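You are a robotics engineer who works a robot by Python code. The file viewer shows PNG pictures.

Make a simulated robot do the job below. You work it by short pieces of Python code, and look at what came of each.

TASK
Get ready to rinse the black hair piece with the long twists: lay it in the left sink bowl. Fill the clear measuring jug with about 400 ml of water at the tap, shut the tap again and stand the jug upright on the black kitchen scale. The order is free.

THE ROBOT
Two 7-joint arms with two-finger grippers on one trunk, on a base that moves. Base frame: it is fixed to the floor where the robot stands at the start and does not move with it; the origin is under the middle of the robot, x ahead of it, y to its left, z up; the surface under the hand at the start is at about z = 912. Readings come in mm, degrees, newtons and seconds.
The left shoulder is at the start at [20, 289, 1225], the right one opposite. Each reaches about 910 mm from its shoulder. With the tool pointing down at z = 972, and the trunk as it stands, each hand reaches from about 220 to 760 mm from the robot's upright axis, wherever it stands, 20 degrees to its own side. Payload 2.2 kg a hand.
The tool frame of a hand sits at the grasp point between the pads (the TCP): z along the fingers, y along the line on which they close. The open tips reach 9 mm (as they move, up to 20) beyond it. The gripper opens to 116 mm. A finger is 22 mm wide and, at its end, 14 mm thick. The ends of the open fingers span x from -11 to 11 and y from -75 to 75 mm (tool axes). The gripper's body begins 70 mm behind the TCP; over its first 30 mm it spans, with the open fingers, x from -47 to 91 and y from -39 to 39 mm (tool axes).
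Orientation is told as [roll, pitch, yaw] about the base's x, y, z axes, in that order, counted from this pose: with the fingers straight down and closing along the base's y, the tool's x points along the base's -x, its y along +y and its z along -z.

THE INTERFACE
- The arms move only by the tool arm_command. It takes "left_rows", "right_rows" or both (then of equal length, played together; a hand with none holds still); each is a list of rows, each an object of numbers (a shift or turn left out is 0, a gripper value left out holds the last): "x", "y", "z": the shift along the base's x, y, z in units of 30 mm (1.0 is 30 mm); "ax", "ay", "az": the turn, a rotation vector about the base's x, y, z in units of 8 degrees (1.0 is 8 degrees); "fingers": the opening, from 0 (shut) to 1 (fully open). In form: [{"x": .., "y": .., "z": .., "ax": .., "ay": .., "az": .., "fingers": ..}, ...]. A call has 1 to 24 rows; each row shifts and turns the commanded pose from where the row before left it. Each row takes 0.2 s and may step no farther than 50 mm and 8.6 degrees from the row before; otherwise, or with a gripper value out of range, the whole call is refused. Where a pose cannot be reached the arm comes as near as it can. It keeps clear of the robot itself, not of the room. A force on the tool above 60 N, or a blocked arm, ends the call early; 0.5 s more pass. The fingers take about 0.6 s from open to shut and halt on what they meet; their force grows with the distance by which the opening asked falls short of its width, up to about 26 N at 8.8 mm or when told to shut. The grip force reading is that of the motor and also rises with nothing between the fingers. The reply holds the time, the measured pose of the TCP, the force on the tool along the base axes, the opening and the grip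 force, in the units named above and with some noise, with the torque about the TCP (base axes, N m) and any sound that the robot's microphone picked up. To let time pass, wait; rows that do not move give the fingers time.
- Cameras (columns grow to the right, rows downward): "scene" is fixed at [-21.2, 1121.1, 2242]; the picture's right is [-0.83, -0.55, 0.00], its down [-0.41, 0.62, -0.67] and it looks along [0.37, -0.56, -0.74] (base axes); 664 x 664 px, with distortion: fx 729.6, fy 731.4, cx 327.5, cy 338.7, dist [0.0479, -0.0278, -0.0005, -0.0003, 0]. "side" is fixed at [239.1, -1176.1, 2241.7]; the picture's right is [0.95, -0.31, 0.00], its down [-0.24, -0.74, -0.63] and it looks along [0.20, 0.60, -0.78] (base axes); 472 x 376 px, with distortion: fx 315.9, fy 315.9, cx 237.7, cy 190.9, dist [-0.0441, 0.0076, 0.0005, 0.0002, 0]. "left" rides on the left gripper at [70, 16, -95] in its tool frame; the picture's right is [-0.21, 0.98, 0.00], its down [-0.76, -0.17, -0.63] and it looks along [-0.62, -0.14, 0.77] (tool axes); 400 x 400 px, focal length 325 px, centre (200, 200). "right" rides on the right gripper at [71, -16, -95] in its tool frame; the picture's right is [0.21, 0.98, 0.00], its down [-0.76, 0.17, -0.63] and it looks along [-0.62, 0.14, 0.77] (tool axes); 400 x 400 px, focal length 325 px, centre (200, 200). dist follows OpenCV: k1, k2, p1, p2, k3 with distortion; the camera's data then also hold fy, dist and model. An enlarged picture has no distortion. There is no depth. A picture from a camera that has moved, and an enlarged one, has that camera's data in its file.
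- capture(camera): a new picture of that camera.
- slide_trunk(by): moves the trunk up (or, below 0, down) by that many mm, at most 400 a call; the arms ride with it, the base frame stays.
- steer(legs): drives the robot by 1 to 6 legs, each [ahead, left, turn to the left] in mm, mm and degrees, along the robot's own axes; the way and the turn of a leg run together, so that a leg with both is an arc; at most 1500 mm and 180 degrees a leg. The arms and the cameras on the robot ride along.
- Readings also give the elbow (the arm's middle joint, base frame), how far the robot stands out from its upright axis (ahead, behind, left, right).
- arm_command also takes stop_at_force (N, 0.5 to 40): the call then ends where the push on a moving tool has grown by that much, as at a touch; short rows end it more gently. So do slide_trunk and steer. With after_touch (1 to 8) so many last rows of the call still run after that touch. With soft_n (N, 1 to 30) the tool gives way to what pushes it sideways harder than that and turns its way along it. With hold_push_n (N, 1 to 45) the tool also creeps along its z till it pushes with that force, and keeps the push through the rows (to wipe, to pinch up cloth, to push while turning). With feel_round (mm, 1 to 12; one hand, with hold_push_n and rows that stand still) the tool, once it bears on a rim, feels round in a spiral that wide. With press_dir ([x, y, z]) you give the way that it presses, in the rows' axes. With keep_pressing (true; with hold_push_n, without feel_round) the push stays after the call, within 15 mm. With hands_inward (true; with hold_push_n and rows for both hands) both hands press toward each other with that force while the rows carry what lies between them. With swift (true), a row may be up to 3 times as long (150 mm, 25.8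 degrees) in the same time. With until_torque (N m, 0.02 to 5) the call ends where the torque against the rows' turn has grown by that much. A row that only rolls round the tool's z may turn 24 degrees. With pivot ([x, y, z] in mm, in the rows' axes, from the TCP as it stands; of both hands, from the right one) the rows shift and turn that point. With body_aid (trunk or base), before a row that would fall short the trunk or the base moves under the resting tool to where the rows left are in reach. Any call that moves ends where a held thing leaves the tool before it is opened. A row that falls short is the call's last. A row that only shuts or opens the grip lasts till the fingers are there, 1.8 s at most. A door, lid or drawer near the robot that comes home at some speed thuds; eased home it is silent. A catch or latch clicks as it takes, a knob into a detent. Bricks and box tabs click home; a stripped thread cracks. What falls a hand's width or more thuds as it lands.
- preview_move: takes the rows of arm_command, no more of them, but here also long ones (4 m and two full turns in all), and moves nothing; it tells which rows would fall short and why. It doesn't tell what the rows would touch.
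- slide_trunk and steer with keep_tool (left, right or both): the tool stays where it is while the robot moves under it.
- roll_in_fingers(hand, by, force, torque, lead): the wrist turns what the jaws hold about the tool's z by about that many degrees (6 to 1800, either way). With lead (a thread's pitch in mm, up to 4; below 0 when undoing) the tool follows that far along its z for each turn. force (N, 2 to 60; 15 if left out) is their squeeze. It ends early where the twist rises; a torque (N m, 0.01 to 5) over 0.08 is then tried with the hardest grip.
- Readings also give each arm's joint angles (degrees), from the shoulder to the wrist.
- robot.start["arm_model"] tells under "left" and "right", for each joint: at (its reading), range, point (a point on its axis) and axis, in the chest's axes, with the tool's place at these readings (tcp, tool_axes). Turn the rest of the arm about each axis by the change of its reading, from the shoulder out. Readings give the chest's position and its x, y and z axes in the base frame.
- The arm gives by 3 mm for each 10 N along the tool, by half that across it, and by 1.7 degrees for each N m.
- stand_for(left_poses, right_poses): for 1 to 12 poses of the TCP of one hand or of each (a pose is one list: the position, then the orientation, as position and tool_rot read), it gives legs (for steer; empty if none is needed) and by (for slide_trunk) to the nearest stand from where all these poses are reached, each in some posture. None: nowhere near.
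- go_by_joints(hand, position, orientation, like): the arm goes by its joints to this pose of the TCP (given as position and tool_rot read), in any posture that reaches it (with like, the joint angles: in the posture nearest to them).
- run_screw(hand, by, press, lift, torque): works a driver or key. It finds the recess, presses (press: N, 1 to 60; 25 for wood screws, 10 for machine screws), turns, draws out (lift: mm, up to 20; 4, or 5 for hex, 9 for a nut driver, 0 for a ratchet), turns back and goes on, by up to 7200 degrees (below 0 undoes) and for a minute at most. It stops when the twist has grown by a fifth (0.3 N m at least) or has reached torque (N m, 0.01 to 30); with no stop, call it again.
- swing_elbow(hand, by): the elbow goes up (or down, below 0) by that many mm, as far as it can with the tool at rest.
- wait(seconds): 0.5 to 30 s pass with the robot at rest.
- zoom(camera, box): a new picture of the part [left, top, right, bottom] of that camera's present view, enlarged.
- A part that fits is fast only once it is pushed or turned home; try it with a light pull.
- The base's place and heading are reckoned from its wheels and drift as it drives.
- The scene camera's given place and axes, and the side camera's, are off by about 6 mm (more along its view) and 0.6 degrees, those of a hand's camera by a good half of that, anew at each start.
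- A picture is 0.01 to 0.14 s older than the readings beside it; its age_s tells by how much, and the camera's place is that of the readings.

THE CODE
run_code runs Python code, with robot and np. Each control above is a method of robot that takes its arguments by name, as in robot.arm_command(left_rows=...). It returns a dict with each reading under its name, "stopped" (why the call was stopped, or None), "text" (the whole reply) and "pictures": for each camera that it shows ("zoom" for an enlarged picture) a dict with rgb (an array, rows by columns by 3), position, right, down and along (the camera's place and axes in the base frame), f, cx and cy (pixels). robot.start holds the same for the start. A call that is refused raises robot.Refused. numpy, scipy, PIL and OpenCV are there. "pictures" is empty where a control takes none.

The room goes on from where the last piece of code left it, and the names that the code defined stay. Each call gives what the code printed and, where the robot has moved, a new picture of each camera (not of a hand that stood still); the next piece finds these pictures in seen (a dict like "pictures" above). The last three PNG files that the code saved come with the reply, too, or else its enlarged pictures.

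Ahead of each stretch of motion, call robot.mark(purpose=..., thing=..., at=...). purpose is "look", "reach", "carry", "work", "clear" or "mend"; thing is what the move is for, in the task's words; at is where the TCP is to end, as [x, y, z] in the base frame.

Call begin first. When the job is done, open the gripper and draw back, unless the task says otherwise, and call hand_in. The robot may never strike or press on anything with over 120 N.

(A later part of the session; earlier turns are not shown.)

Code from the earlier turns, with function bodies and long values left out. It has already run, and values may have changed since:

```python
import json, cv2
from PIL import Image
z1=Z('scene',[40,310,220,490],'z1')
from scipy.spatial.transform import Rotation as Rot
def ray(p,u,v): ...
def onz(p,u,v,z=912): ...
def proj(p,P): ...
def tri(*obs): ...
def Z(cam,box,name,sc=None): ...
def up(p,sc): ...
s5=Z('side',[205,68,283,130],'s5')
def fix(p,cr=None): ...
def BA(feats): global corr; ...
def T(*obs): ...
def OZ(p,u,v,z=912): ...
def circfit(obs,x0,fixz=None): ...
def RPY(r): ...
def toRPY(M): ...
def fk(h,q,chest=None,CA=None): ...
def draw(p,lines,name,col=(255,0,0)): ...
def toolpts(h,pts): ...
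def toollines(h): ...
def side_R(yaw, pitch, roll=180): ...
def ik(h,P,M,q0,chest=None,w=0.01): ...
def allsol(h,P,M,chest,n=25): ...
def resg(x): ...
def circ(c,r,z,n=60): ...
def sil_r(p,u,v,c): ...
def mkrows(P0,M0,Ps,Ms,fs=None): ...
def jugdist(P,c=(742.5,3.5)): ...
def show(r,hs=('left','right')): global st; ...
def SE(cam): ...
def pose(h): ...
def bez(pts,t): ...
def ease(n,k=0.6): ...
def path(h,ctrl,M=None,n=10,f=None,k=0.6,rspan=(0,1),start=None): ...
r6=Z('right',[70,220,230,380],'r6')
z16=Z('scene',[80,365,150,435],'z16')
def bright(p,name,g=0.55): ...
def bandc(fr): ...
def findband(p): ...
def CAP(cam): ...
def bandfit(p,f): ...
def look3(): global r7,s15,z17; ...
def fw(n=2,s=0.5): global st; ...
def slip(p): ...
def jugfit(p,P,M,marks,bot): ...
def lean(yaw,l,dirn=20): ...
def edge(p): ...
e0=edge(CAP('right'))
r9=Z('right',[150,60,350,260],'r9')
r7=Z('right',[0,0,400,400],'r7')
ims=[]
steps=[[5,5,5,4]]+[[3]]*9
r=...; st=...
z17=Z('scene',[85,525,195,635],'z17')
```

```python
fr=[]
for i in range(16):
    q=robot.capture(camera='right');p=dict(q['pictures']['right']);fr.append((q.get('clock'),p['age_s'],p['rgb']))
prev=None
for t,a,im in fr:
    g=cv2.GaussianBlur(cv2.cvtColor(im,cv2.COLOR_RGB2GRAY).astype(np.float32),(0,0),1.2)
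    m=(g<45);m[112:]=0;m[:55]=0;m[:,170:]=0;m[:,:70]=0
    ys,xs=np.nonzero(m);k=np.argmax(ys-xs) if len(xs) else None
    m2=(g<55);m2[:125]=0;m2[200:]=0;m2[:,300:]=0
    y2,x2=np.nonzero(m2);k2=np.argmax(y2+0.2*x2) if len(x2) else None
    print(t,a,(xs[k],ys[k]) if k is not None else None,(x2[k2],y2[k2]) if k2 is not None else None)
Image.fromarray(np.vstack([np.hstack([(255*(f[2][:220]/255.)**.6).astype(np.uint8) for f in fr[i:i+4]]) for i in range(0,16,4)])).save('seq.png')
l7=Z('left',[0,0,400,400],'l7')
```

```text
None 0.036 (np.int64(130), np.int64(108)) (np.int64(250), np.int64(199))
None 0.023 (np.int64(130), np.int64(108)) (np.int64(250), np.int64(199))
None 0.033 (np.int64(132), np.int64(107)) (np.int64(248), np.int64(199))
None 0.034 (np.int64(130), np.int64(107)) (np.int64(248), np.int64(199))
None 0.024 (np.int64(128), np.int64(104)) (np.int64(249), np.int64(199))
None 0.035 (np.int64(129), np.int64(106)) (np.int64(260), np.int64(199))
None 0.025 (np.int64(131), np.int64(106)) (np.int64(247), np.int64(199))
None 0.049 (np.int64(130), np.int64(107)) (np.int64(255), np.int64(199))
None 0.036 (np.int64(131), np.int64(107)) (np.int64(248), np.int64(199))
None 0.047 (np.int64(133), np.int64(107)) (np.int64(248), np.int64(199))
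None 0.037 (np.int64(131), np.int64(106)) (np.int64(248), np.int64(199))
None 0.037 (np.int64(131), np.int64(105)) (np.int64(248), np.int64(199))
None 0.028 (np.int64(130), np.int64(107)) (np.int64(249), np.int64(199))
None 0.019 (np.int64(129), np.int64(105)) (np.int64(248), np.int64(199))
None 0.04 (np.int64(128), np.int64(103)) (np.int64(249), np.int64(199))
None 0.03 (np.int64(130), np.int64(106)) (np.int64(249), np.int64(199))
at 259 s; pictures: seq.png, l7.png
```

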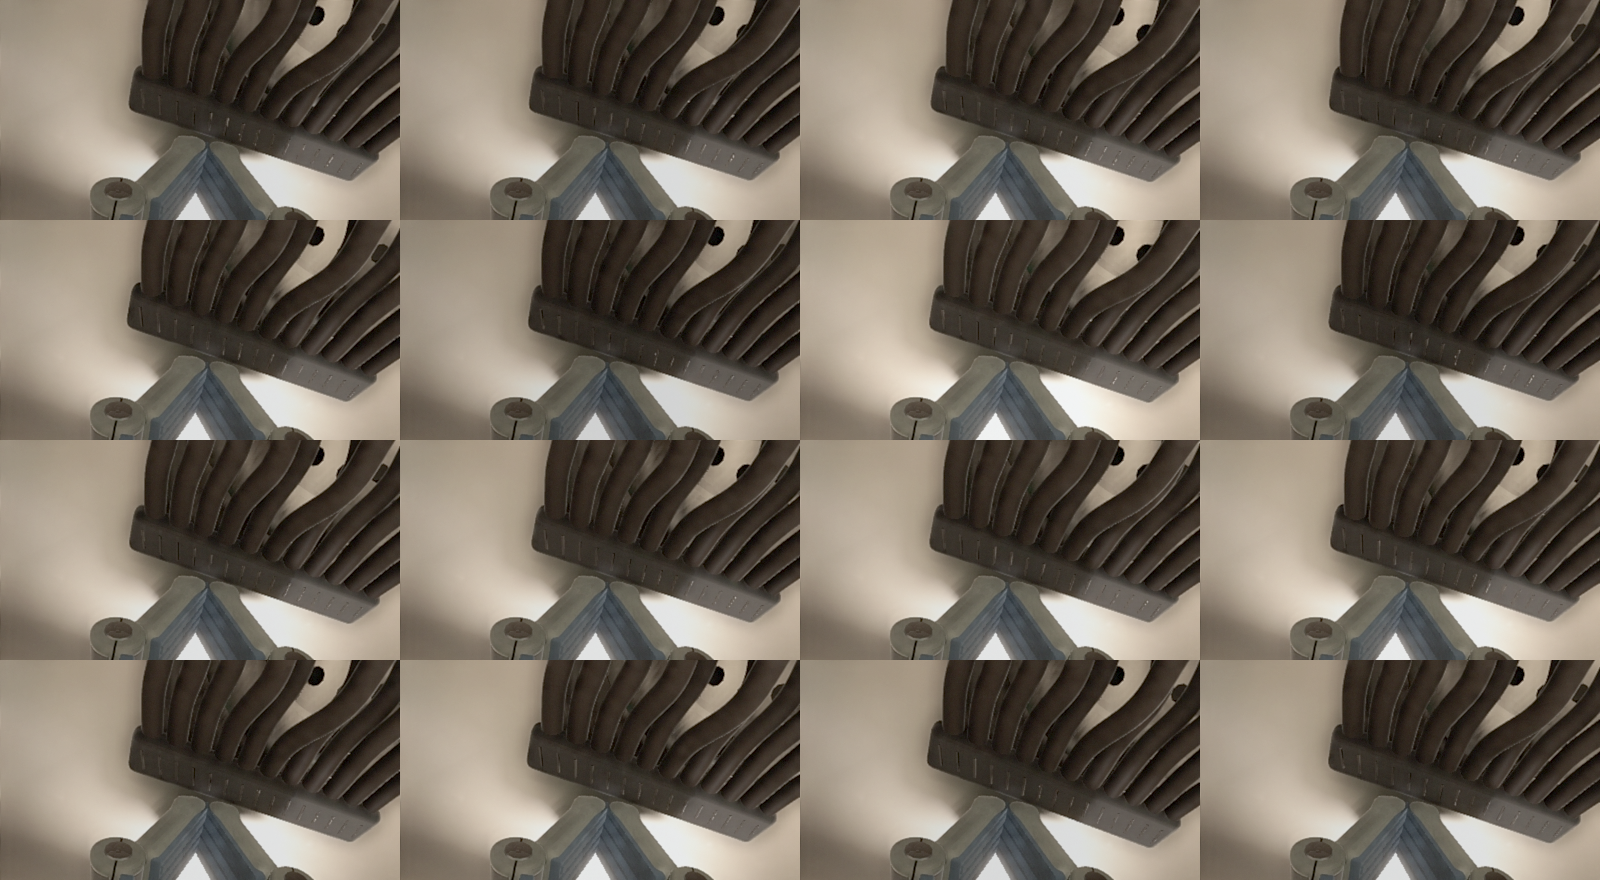

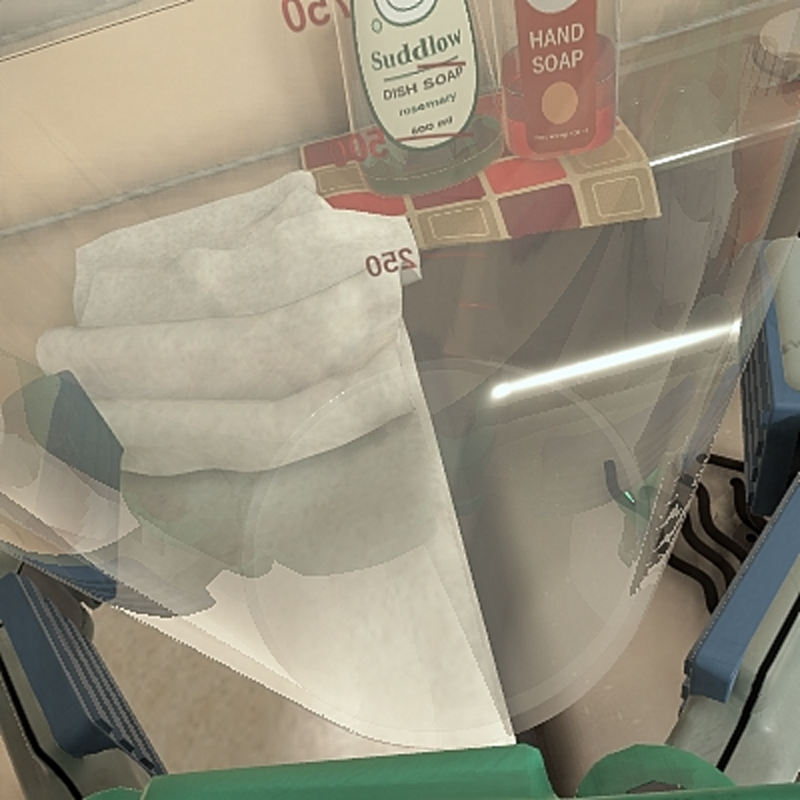

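```python
print('lever',T((z16,390,190),(r6,146,512),(s5,398,175)))
print('spout bottom',T((z1,254,568),(s5,223,188),(r6,673,268)))
print('body ring',circfit([(z16,*q) for q in [(172,485),(300,527),(350,513),(390,455),(387,415)]]+[(s5,*q) for q in [(487,392),(525,408),(565,390)]]+[(r6,*q) for q in [(200,184),(145,200),(260,215)]],[900,583,28,930]))
print('dome ring',circfit([(z16,*q) for q in [(135,370),(170,405),(205,415),(300,398),(335,360)]]+[(s5,*q) for q in [(487,328),(527,345),(567,325)]]+[(r6,*q) for q in [(165,286),(110,305),(210,297)]],[900,583,26,985]))
Lv=np.array([827.,584,1078]);Ml=side_R(-1,42)
PreL=Lv-Ml[:,2]*70
P,M=pose('right')
n=18;rows=path('right',[[560,800,960],[590,640,1140],PreL],Ml,n=n,rspan=(0.25,1))
for a in rows[8:]: a['fingers']=0.5
pv=robot.preview_move(right_rows=rows+[dict(zip('xyz',Ml[:,2]*70/30)),{'x':.8,'z':.7}])['text'];print(pv,max(30*np.linalg.norm([a['x'],a['y'],a['z']]) for a in rows))
if pv.startswith('every'):
    robot.mark(purpose='reach',thing='tap',at=Lv.tolist())
    r=robot.arm_command(right_rows=rows);show(r,['right'])
    r10=Z('right',[0,0,400,400],'r10');z19=Z('scene',[50,300,230,480],'z19');draw(z19,toollines('right'),'z19');s19=Z('side',[200,50,290,122],'s19');draw(s19,toollines('right'),'s19')
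```

```text
lever (array([ 827. ,  584.3, 1080.4]), [0.7, 1.3, 0.8])
spout bottom (array([ 761.2,  707.9, 1010.5]), [2.0, 1.4, 2.1])
body ring (array([904.2, 584.6,  25.1, 930.2]), array([ 1. , -0.8,  1.7,  0.2, -1. , -2.5, -1.9, -0.3,  3.1,  1.9, -1.3]))
dome ring (array([904.2, 583.7,  24.1, 972.6]), array([ 1.1, -0.2, -0.8, -0. , -1.1, -0.9, -1.7, -0.4,  2. ,  1.4,  0.7]))
every row is in reach 37.76222297967501
t 267.5 stopped None base [7.4, 710.8, 0.1] chest [13.7, 712.5, 1226.4]
right [771.8, 586.1, 1126.0] [0.3, 48.0, 179.2] F [0.3, 0.0, 0.2] T [-0.01, 0.02, 0.0] w 56.8 0.1 q [117.6, 8.1, 45.6, 70.0, -98.6, -40.6, -105.0] el [357.0, 391.2, 1376.8]
{"right joints allow a turn about the tool's z of": [290.0, -60.0]}
at 269 s; pictures: scene, right, side, r10.png, z19.png, s19.png
```

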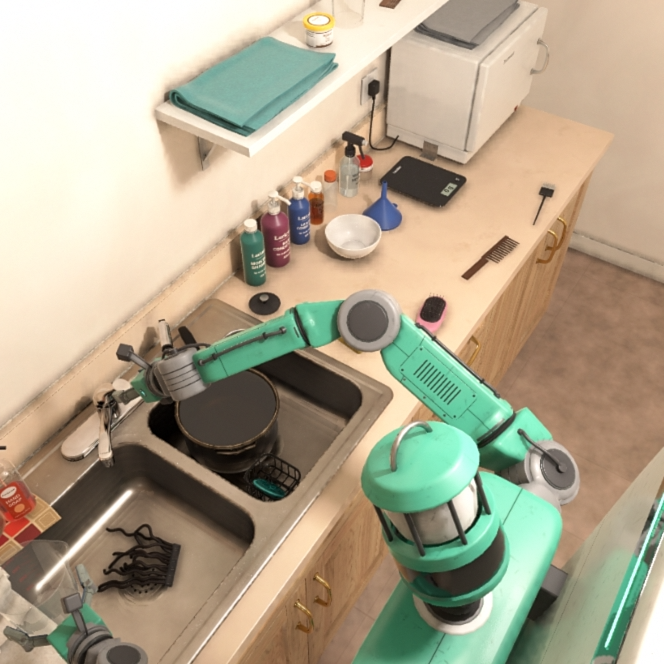

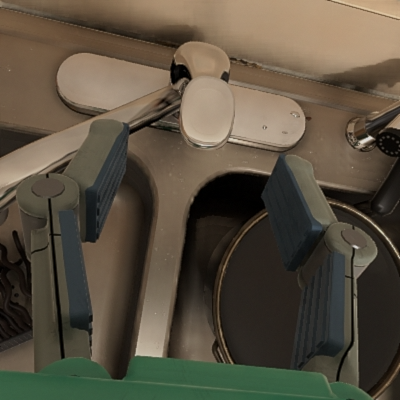

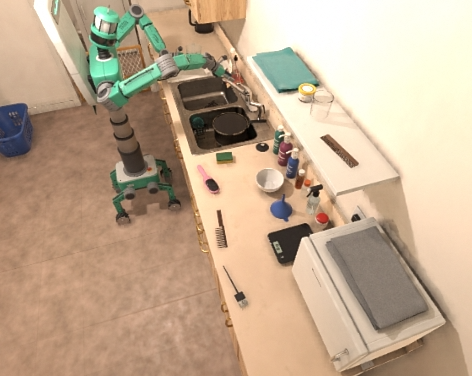

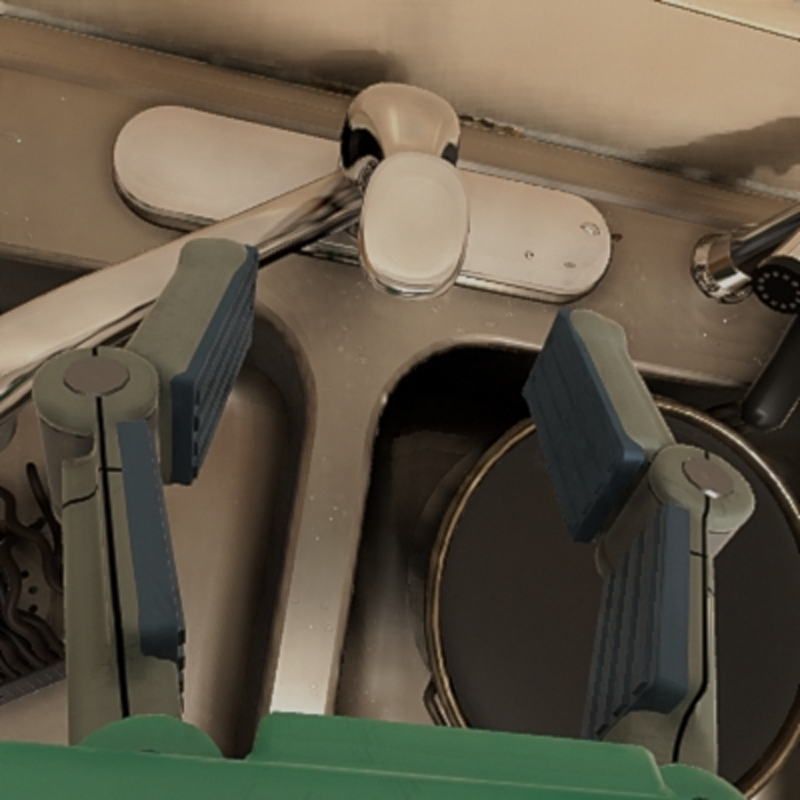

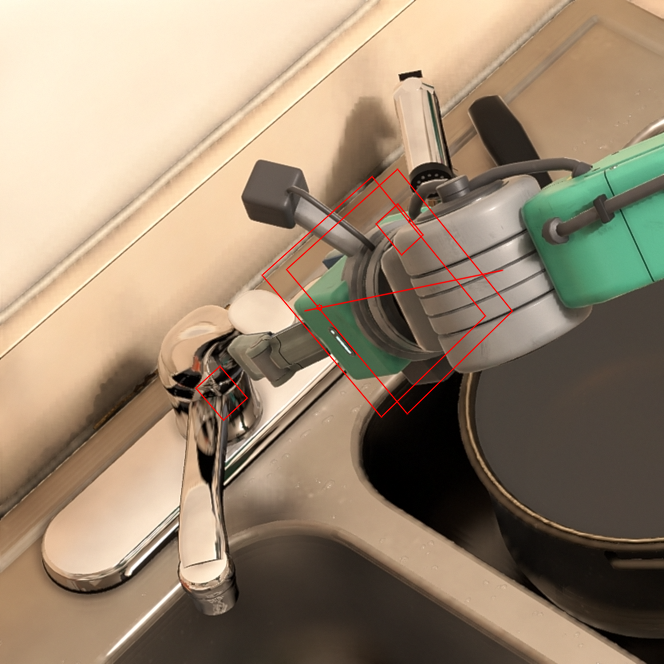

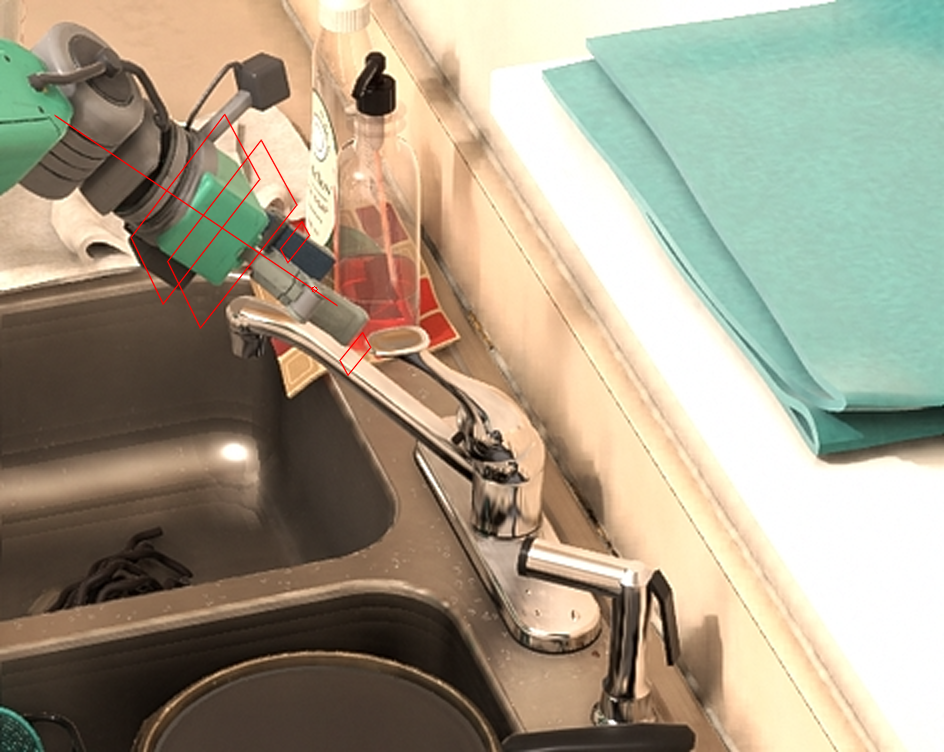

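```python
print('pad',[OZ(r10,*q,1079) for q in [(414,226),(358,232),(470,220),(415,152),(412,300)]])
print('speck',OZ(r10,617,237,914.3),'(was 919.2,447.3)')
# spout underside on its vertical plane
a=np.array([761.,708.5]);b=np.array([904.,584]);u=(b-a)/np.linalg.norm(b-a);nrm=np.array([-u[1],u[0],0])
def onpl(p,uu,vv):
    o,d=ray(fix(p),uu,vv);X=o+d*((np.append(a,0)-o)@nrm)/(d@nrm);return round((X[:2]-a)@u),round(X[2])
print('underside',[onpl(r6,*q) for q in [(673,247),(625,322),(560,334),(500,331),(400,304),(300,279),(225,264)]])
J=np.array([751.,715,888]);MJ=side_R(-20,12)
P,M=pose('left')
rows=path('left',[[620,850,1060],[625,800,880],[680,760,886],J],MJ,n=18,rspan=(0,.7))
print(P+30*np.cumsum([[a_['x'],a_['y'],a_['z']] for a_ in rows],0))
print(robot.preview_move(left_rows=rows)['text'])
q=np.array(st['left_joint angles']);Pp=P.copy();Mm=M.copy()
for i,a_ in enumerate(rows):
    Pp=Pp+30*np.array([a_['x'],a_['y'],a_['z']]);Mm=Rot.from_rotvec(np.radians(8*np.array([a_['ax'],a_['ay'],a_['az']]))).as_matrix()@Mm
    q,e=ik('left',Pp,Mm,q,st['chest position'])
    if i%3==2: pts=fk('left',q,st['chest position'])[2];print(Pp,'wrist',pts[5],'elbow',pts[3],q)
```

```text
pad [array([ 823.1,  579.7, 1079. ]), array([ 818.6,  594.1, 1079. ]), array([ 827.8,  564.9, 1079. ]), array([ 844. ,  582.1, 1079. ]), array([ 802.9,  577.8, 1079. ])]
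speck [914.9 441.7 914.3] (was 919.2,447.3)
underside [(3, 1002), (18, 1023), (40, 1020), (60, 1013), (99, 990), (142, 966), (177, 948)]
[[ 616.7  955.6 1071.6]
 [ 617.3  939.3 1066.4]
 [ 618.3  920.5 1057.3]
 [ 619.8  900.6 1043.6]
 [ 622.   880.3 1025.8]
 [ 625.3  860.5 1004.8]
 [ 630.1  841.7  982.2]
 [ 636.6  824.   959.8]
 [ 644.8  807.7  939.1]
 [ 654.9  792.7  921.6]
 [ 666.7  778.9  907.9]
 [ 679.7  766.2  898.2]
 [ 693.5  754.6  892.2]
 [ 707.4  744.1  889. ]
 [ 720.8  734.7  887.8]
 [ 733.   726.6  887.6]
 [ 743.2  719.9  887.8]
 [ 751.   715.   888. ]]
every row is in reach
[ 618.3  920.5 1057.3] wrist [ 420.4  956.4 1108.8] elbow [ 321.5 1198.2 1322.5] [112.7  36.1  40.4 118.9  -4.7  61.2 127.7]
[ 625.3  860.5 1004.8] wrist [ 429.   906.7 1053.9] elbow [ 360.  1146.8 1280.7] [103.3  27.1  43.  111.7  -8.2  64.6 130.7]
[644.8 807.7 939.1] wrist [450.9 865.9 985.2] elbow [ 382.6 1094.5 1223.8] [ 93.2  18.5  44.   98.7 -13.7  62.8 134.3]
[679.7 766.2 898.2] wrist [488.9 835.7 941.5] elbow [ 388.8 1049.9 1182.3] [ 86.5  11.4  44.8  83.2 -18.1  55.8 138.1]
[720.8 734.7 887.8] wrist [530.  804.2 931. ] elbow [ 388.7 1008.1 1159.8] [ 82.9   4.8  46.   68.7 -17.1  48.4 139.5]
[751. 715. 888.] wrist [560.2 784.5 931.2] elbow [ 385.1  977.8 1145.4] [ 80.5   0.1  46.7  57.2 -16.7  41.9 140.5]
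at 273 s; pictures: scene, side
```

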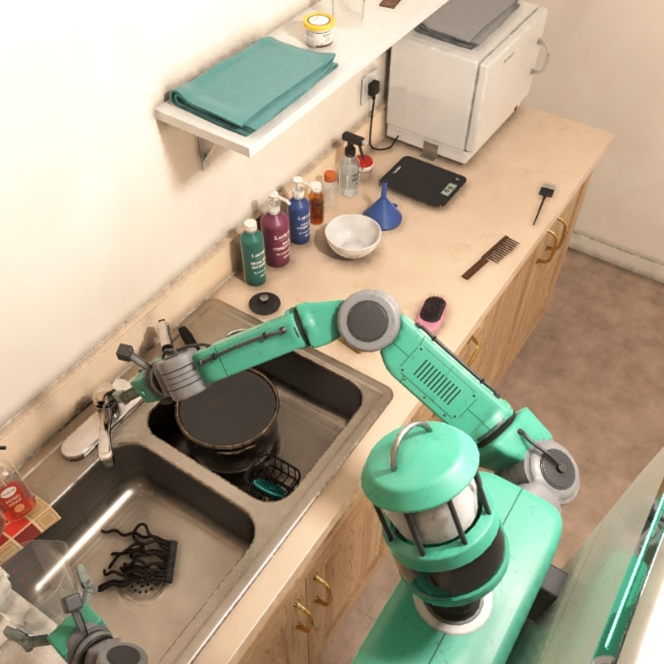

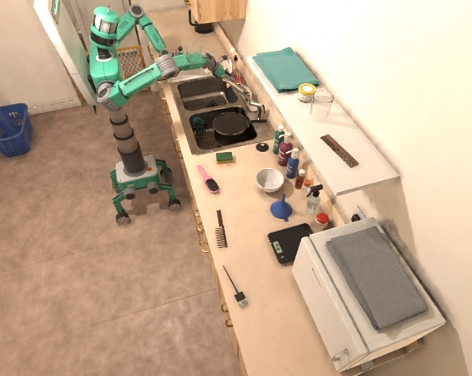

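```python
tip=np.array([757,703.5,1008.])
def check_left(rows,verbose=True):
    P,M=pose('left');q=np.array(st['left_joint angles']);out=[]
    for a_ in rows:
        P=P+30*np.array([a_['x'],a_['y'],a_['z']]);M=Rot.from_rotvec(np.radians(8*np.array([a_['ax'],a_['ay'],a_['az']]))).as_matrix()@M
        q,e=ik('left',P,M,q,st['chest position']);pts=fk('left',q,st['chest position'])[2]
        seg=[pts[5]+(pts[3]-pts[5])*t for t in np.linspace(0,1,12)]+[pts[5]+(P-pts[5])*t for t in np.linspace(0,.6,6)]
        drim=min(min(np.hypot(max(0,s[0]-460),max(0,s[2]-915)),np.hypot(max(0,955-s[1]),max(0,s[2]-925))) for s in seg)
        dsp=np.hypot(max(0,np.linalg.norm(P[:2]+[5,4]-tip[:2])-75-14),max(0,tip[2]-(P[2]+99)))
        out.append((drim,dsp))
        if verbose: print(P,round(drim),round(dsp))
    return np.min(out,0)
J=np.array([746.,706,886]);MJ=side_R(-21,14)
rows=path('left',[[680,850,1085],[722,822,1000],[718,825,880],[725,790,882],J],MJ,n=18,rspan=(0,.7))
m=check_left(rows);pv=robot.preview_move(left_rows=rows)['text'];print(m,pv)
if m[0]>68 and m[1]>8 and pv.startswith('every'):
    robot.mark(purpose='carry',thing='clear measuring jug',at=J.tolist())
    r=robot.arm_command(left_rows=rows);show(r)
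    l9=Z('left',[0,0,400,400],'l9');z19=Z('scene',[20,410,220,610],'z19');s19=Z('side',[185,55,275,127],'s19')
```

```text
[ 624.9  952.8 1074.7] 171 194
[ 636.   933.6 1073.6] 170 172
[ 648.7  913.  1069.1] 167 148
[ 662.   892.8 1060. ] 163 124
[ 675.   874.3 1045.9] 155 102
[ 686.9  858.3 1027.1] 145 83
[ 697.1  844.8 1004.6] 134 66
[705.5 833.4 980.3] 123 53
[712.1 823.3 956.1] 109 41
[717.2 813.4 934.1] 97 30
[721.4 802.8 915.7] 88 19
[725.  791.  901.9] 86 10
[728.5 777.5 892.8] 83 16
[732.2 762.6 887.6] 82 21
[736.  746.8 885.5] 84 24
[739.8 731.3 885.1] 86 24
[743.2 717.2 885.5] 88 24
[746. 706. 886.] 89 23
[82.4  9.5] every row is in reach
t 281.3 stopped None base [7.4, 710.8, 0.1] chest [13.5, 709.7, 1224.4]
left [745.2, 703.8, 885.8] [-0.6, 75.9, 158.6] F [0.0, 1.1, -1.3] T [0.01, 0.0, 0.02] w 111.8 23.8 q [81.1, 1.1, 49.3, 60.2, -14.3, 41.3, 135.5] el [383.8, 981.4, 1149.7]
right [772.9, 585.0, 1124.9] [0.1, 48.2, 179.1] F [0.0, -0.2, -1.0] T [0.02, 0.01, 0.0] w 56.8 0.0 q [118.0, 8.2, 45.7, 70.2, -98.5, -40.7, -104.9] el [356.3, 390.2, 1375.7]
{"left joints allow a turn about the tool's z of": [350.0, -140.0]}
at 282 s; pictures: scene, left, side, l9.png, z19.png, s19.png
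```

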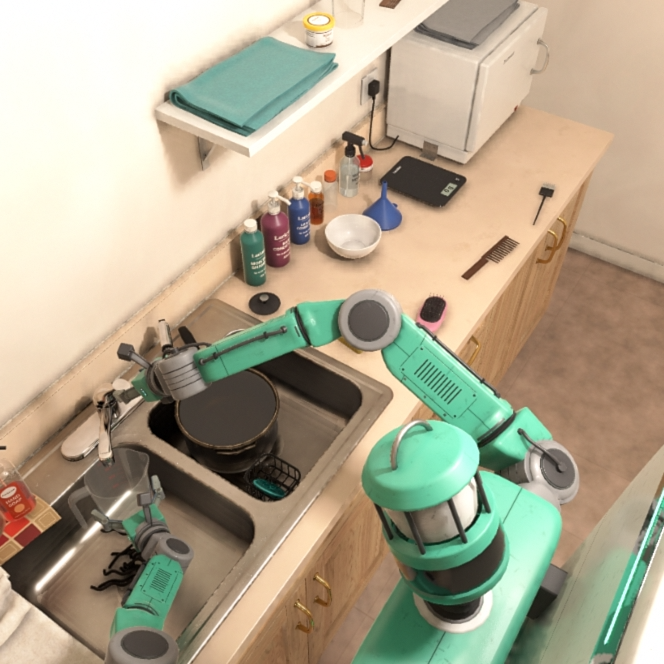

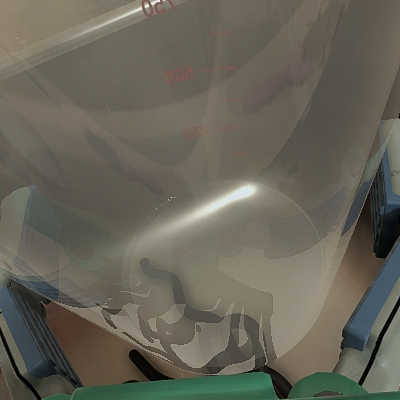

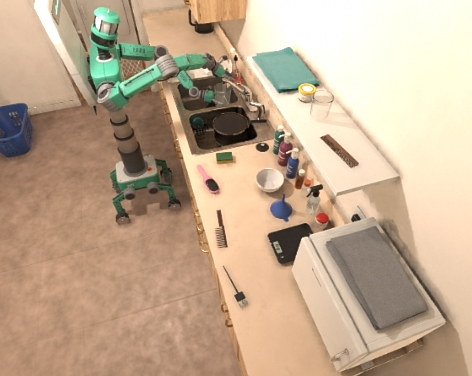

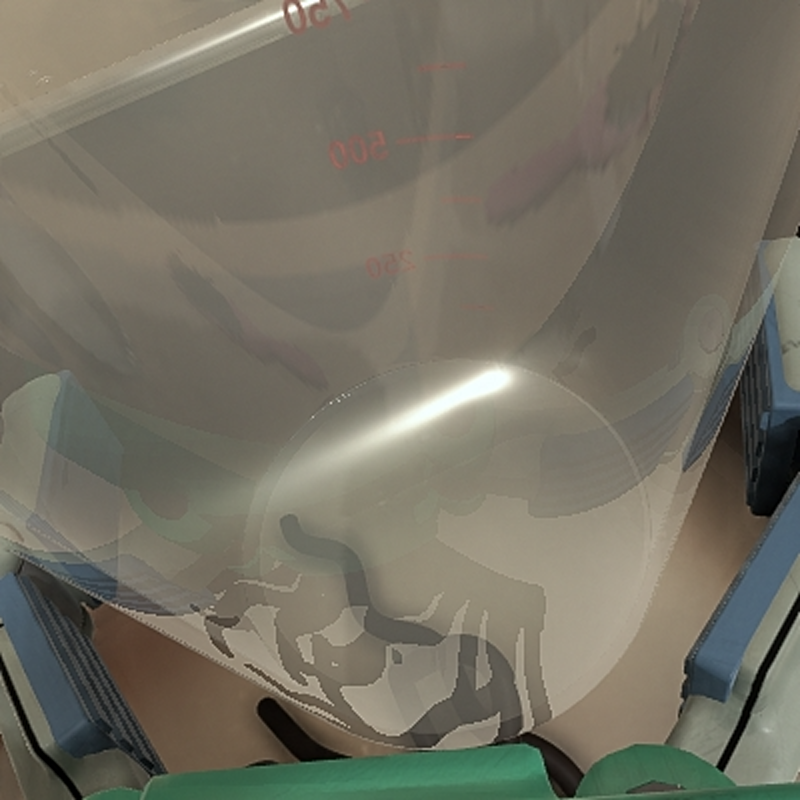

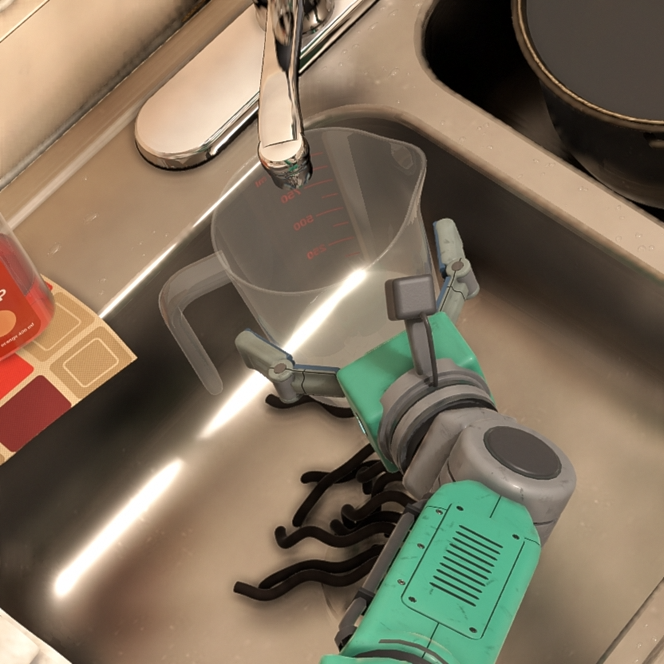

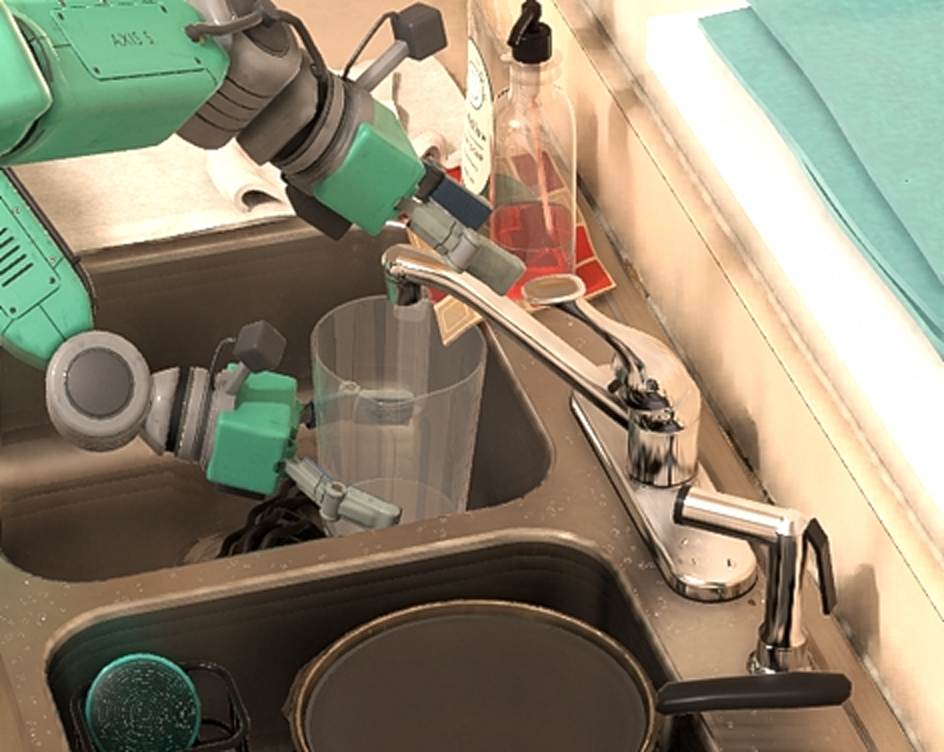

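```python
print('rim',circfit([(z19,*q) for q in [(211,232),(240,282),(290,292),(350,277),(400,230),(345,128),(235,175)]]+[(s19,*q) for q in [(311,345),(340,305),(488,345),(470,380),(335,385)]],[750,710,59,980]))
print(jugfit(l9,np.array(st['left_position']),None,[(494,307),(488,257),(481,200),(474,136)],[(450,358),(246,560),(650,540),(300,428),(580,396)]))
r10=Z('right',[0,0,400,400],'r10')
Lg=np.array([824.,579.8,1076.5])-Ml[:,2]*3
robot.mark(purpose='reach',thing='tap',at=Lg.tolist())
r=robot.arm_command(right_rows=path('right',[Lg],Ml,n=6,k=0.8));show(r,['right'])
r10=Z('right',[0,0,400,400],'r10');s19=Z('side',[215,62,275,110],'s19');z19=Z('scene',[75,345,175,445],'z19')
```

```text
rim (array([756.5, 705.9,  59.5, 979. ]), array([ 0.2,  0.8, -2.4, -3.1, -2.5, -2.7, -3.4,  0.6,  4.9,  0.9,  3.9,  3. ]))
(array([  0.4,   4.8, -54. ,   0.5,   2.7, -46.6]), np.float64(1.8389414871604401))
t 288.6 stopped None base [7.4, 710.8, 0.1] chest [13.8, 709.9, 1224.4]
right [824.8, 579.9, 1078.7] [-0.2, 47.8, 178.9] F [-0.2, -0.6, -0.4] T [0.01, 0.01, 0.02] w 56.8 0.2 q [107.3, 3.5, 46.2, 51.9, -92.7, -37.3, -116.7] el [382.4, 423.4, 1313.1]
{"right joints allow a turn about the tool's z of": [290.0, -50.0]}
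at 290 s; pictures: scene, right, side, r10.png, s19.png, z19.png
```

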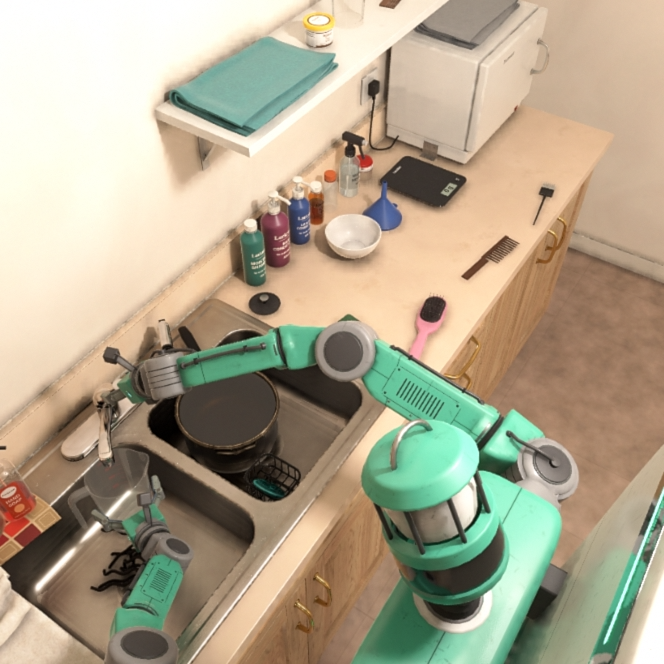

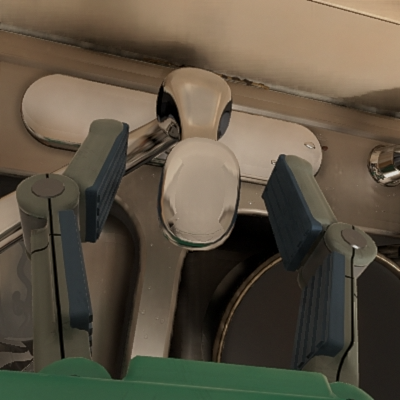

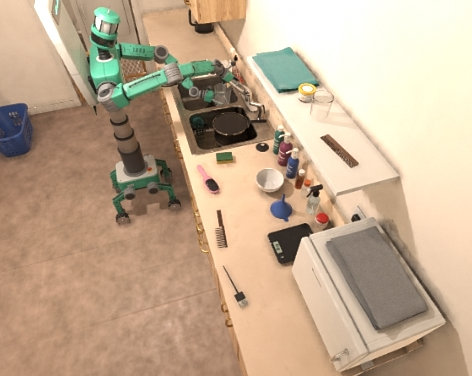

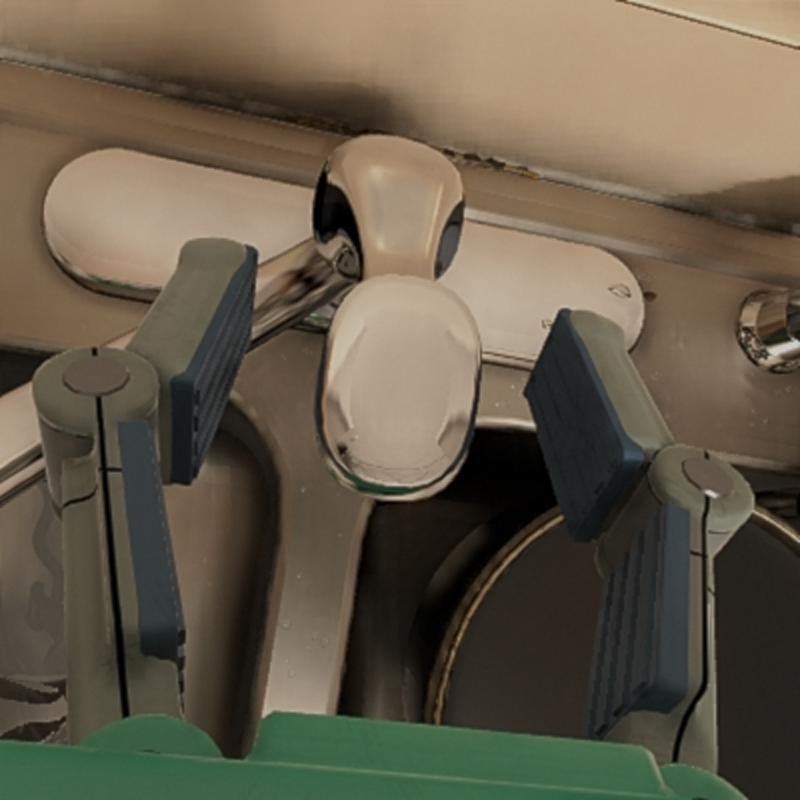

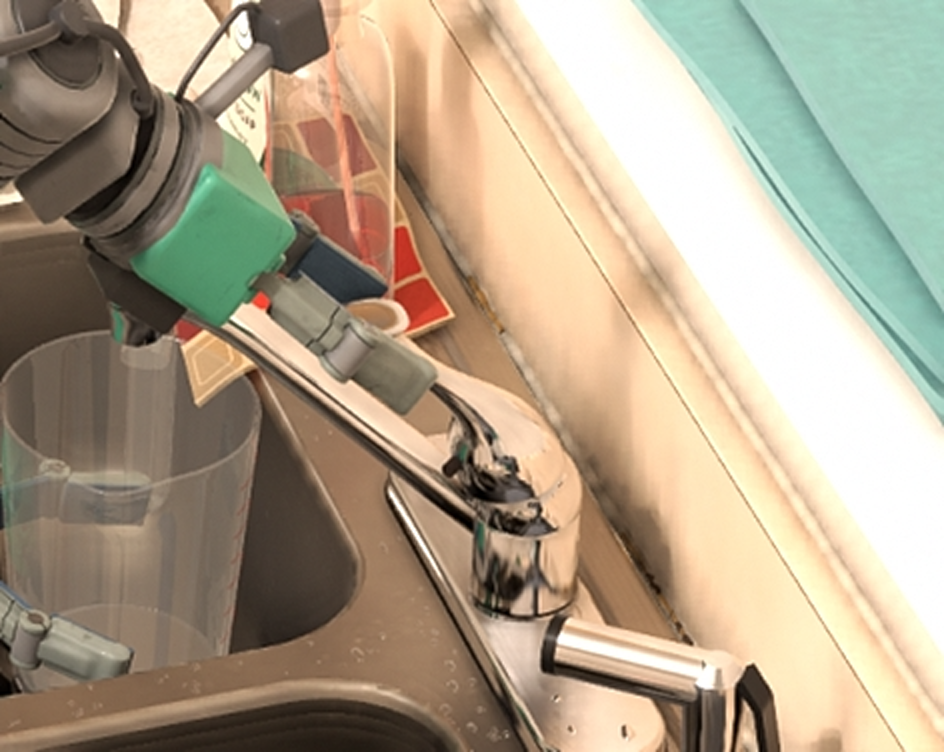

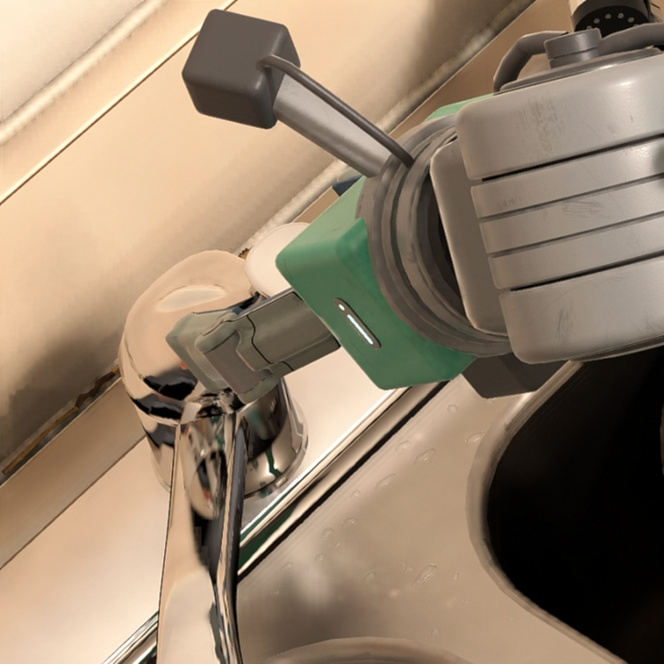

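```python
robot.mark(purpose='work',thing='tap',at=[834,580,1086])
r=robot.arm_command(right_rows=[{'fingers':0}]);show(r,['right'])
Lshut,Mshut=pose('right');PV=np.array([900.5,579,985.])
zs0=Z('side',[215,62,275,110],'zs0');rs0=Z('right',[100,40,300,240],'rs0')
ax=np.array([np.sin(np.radians(1)),np.cos(np.radians(1)),0]);ang=0.
def lever_rows(a1,n):
    def at(a):
        R=Rot.from_rotvec(ax*np.radians(a)).as_matrix();return PV+R@(Lshut-PV),R@Mshut
    S=[at(a) for a in np.linspace(ang,a1,n+1)]
    return mkrows(S[0][0],S[0][1],[s[0] for s in S[1:]],[s[1] for s in S[1:]])
def lever_now(r):
    a=Lshut-PV;b=np.array(r['right_position'])-PV;return round(float(np.degrees(np.arctan2(b[0],b[2])-np.arctan2(a[0],a[2]))),1)
W0=-1.585;log=[]
def sample(s=0.5):
    global st
    r=robot.wait(seconds=s);st=r;ml=(W0-r['left_mean force'][2])/9.81e-3;log.append((r['clock']-s/2,ml,s));print(r['clock'],'ml',round(ml),'lever',lever_now(r),r['right_mean force']);return ml
if 20<r['right_grip_width']<36:
    r=robot.arm_command(right_rows=lever_rows(6.5,4));ang=6.5;show(r,['right']);t_open=r['clock']
    m=[sample() for i in range(2)]
    if m[-1]>110:
        r=robot.arm_command(right_rows=lever_rows(-2.5,3));ang=-2.5;show(r,['right'])
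def lookw():
    global l9,z19,s19
    l9=Z('left',[0,0,400,400],'l9');z19=Z('scene',[55,425,185,555],'z19');s19=Z('side',[198,62,276,124],'s19')
lookw()
```

```text
t 290.6 stopped None base [7.4, 710.8, 0.1] chest [13.9, 709.7, 1224.4]
right [824.7, 579.5, 1078.8] [-0.4, 47.9, 178.6] F [0.8, -0.5, -1.1] T [-0.05, 0.08, 0.03] w 21.2 26.1 q [107.4, 3.6, 46.1, 52.1, -92.8, -37.1, -116.4] el [384.0, 422.0, 1312.4]
{'left_mean force': [-0.35, -0.18, -1.57], 'right_mean force': [0.21, -0.01, -0.01], "right joints allow a turn about the tool's z of": [290.0, -50.0]}
t 292.9 stopped None base [7.4, 710.8, 0.1] chest [13.8, 709.7, 1224.4]
right [835.1, 580.5, 1085.3] [-0.1, 41.1, 179.0] F [-1.4, -1.0, -2.5] T [0.07, 0.19, -0.01] w 21.2 26.0 q [102.6, 0.5, 53.7, 37.0, -80.4, -46.1, -137.0] el [386.1, 440.5, 1285.7]
{"right joints allow a turn about the tool's z of": [310.0, -30.0]}
293.5 ml 26 lever 5.8 [-3.09, -0.18, -2.89]
294.1 ml 57 lever 5.9 [-2.95, -0.27, -2.72]
at 295 s; pictures: scene, right, side, l9.png, z19.png, s19.png
```

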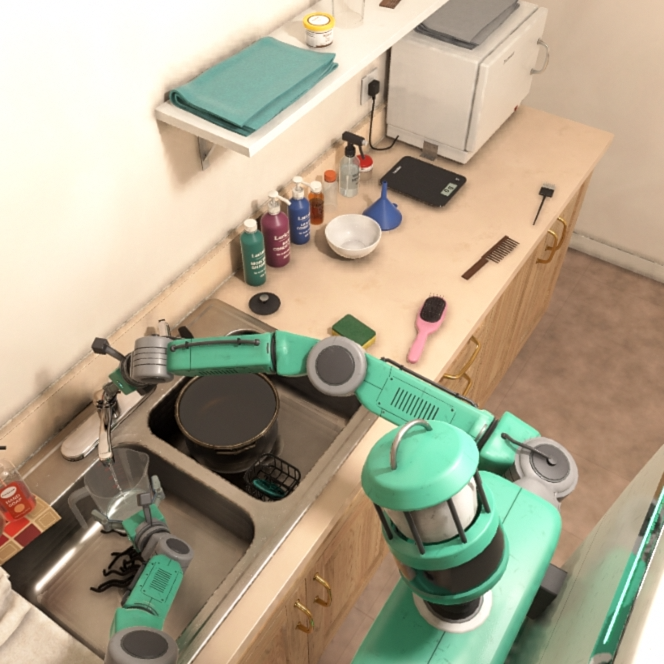

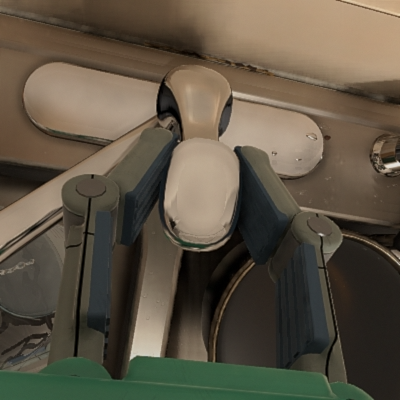

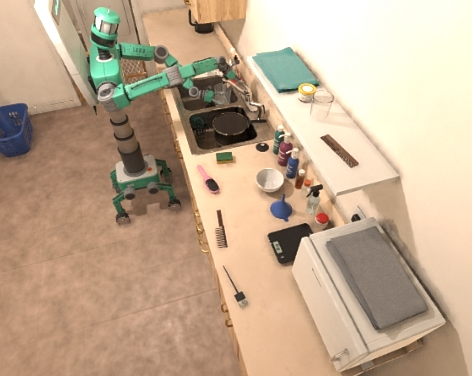

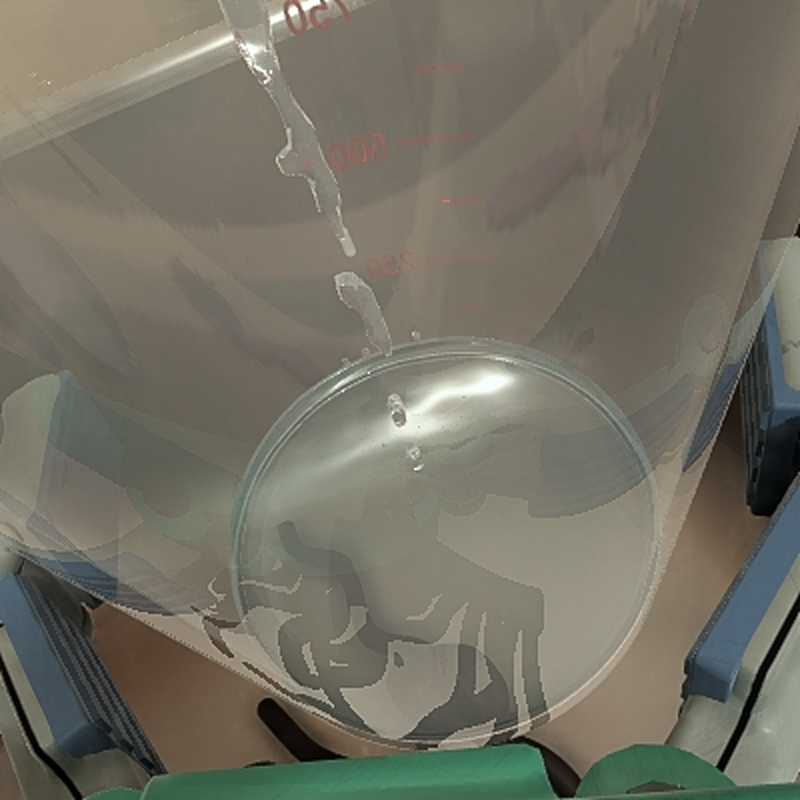

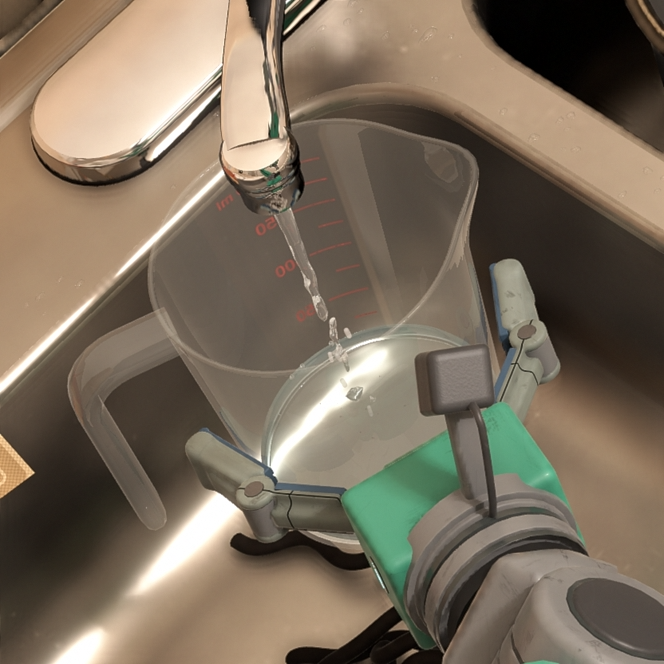

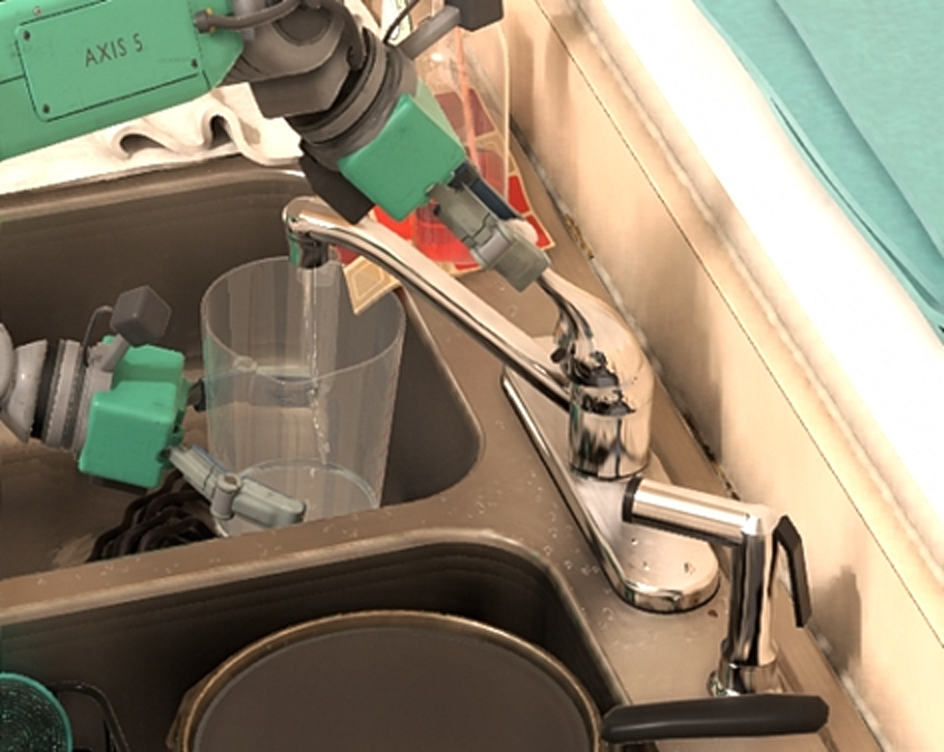

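```python
T0=292.15
def rate():
    a=np.array(log);t=a[:,0]-T0;return (a[:,2]*t*a[:,1]).sum()/(a[:,2]*t*t).sum()
def shut():
    global ang,r
    robot.mark(purpose='work',thing='tap',at=Lshut.tolist())
    r=robot.arm_command(right_rows=lever_rows(-2.5,4));ang=-2.5;show(r,['right'])
sample()
l9=Z('left',[0,0,400,400],'l9');t_l9=st['clock']
sample()
print('rate',rate())
if rate()>27:
    while rate()*(st['clock']-T0+0.55+0.3)<400: sample()
    shut();sample(2)
z19=Z('scene',[55,425,185,555],'z19')
```

```text
299.4 ml 136 lever 6.0 [-2.53, 0.11, -2.49]
300.4 ml 151 lever 6.1 [-2.13, 0.23, -2.27]
rate 19.542093978590657
at 301 s; pictures: scene, side, l9.png, z19.png
```

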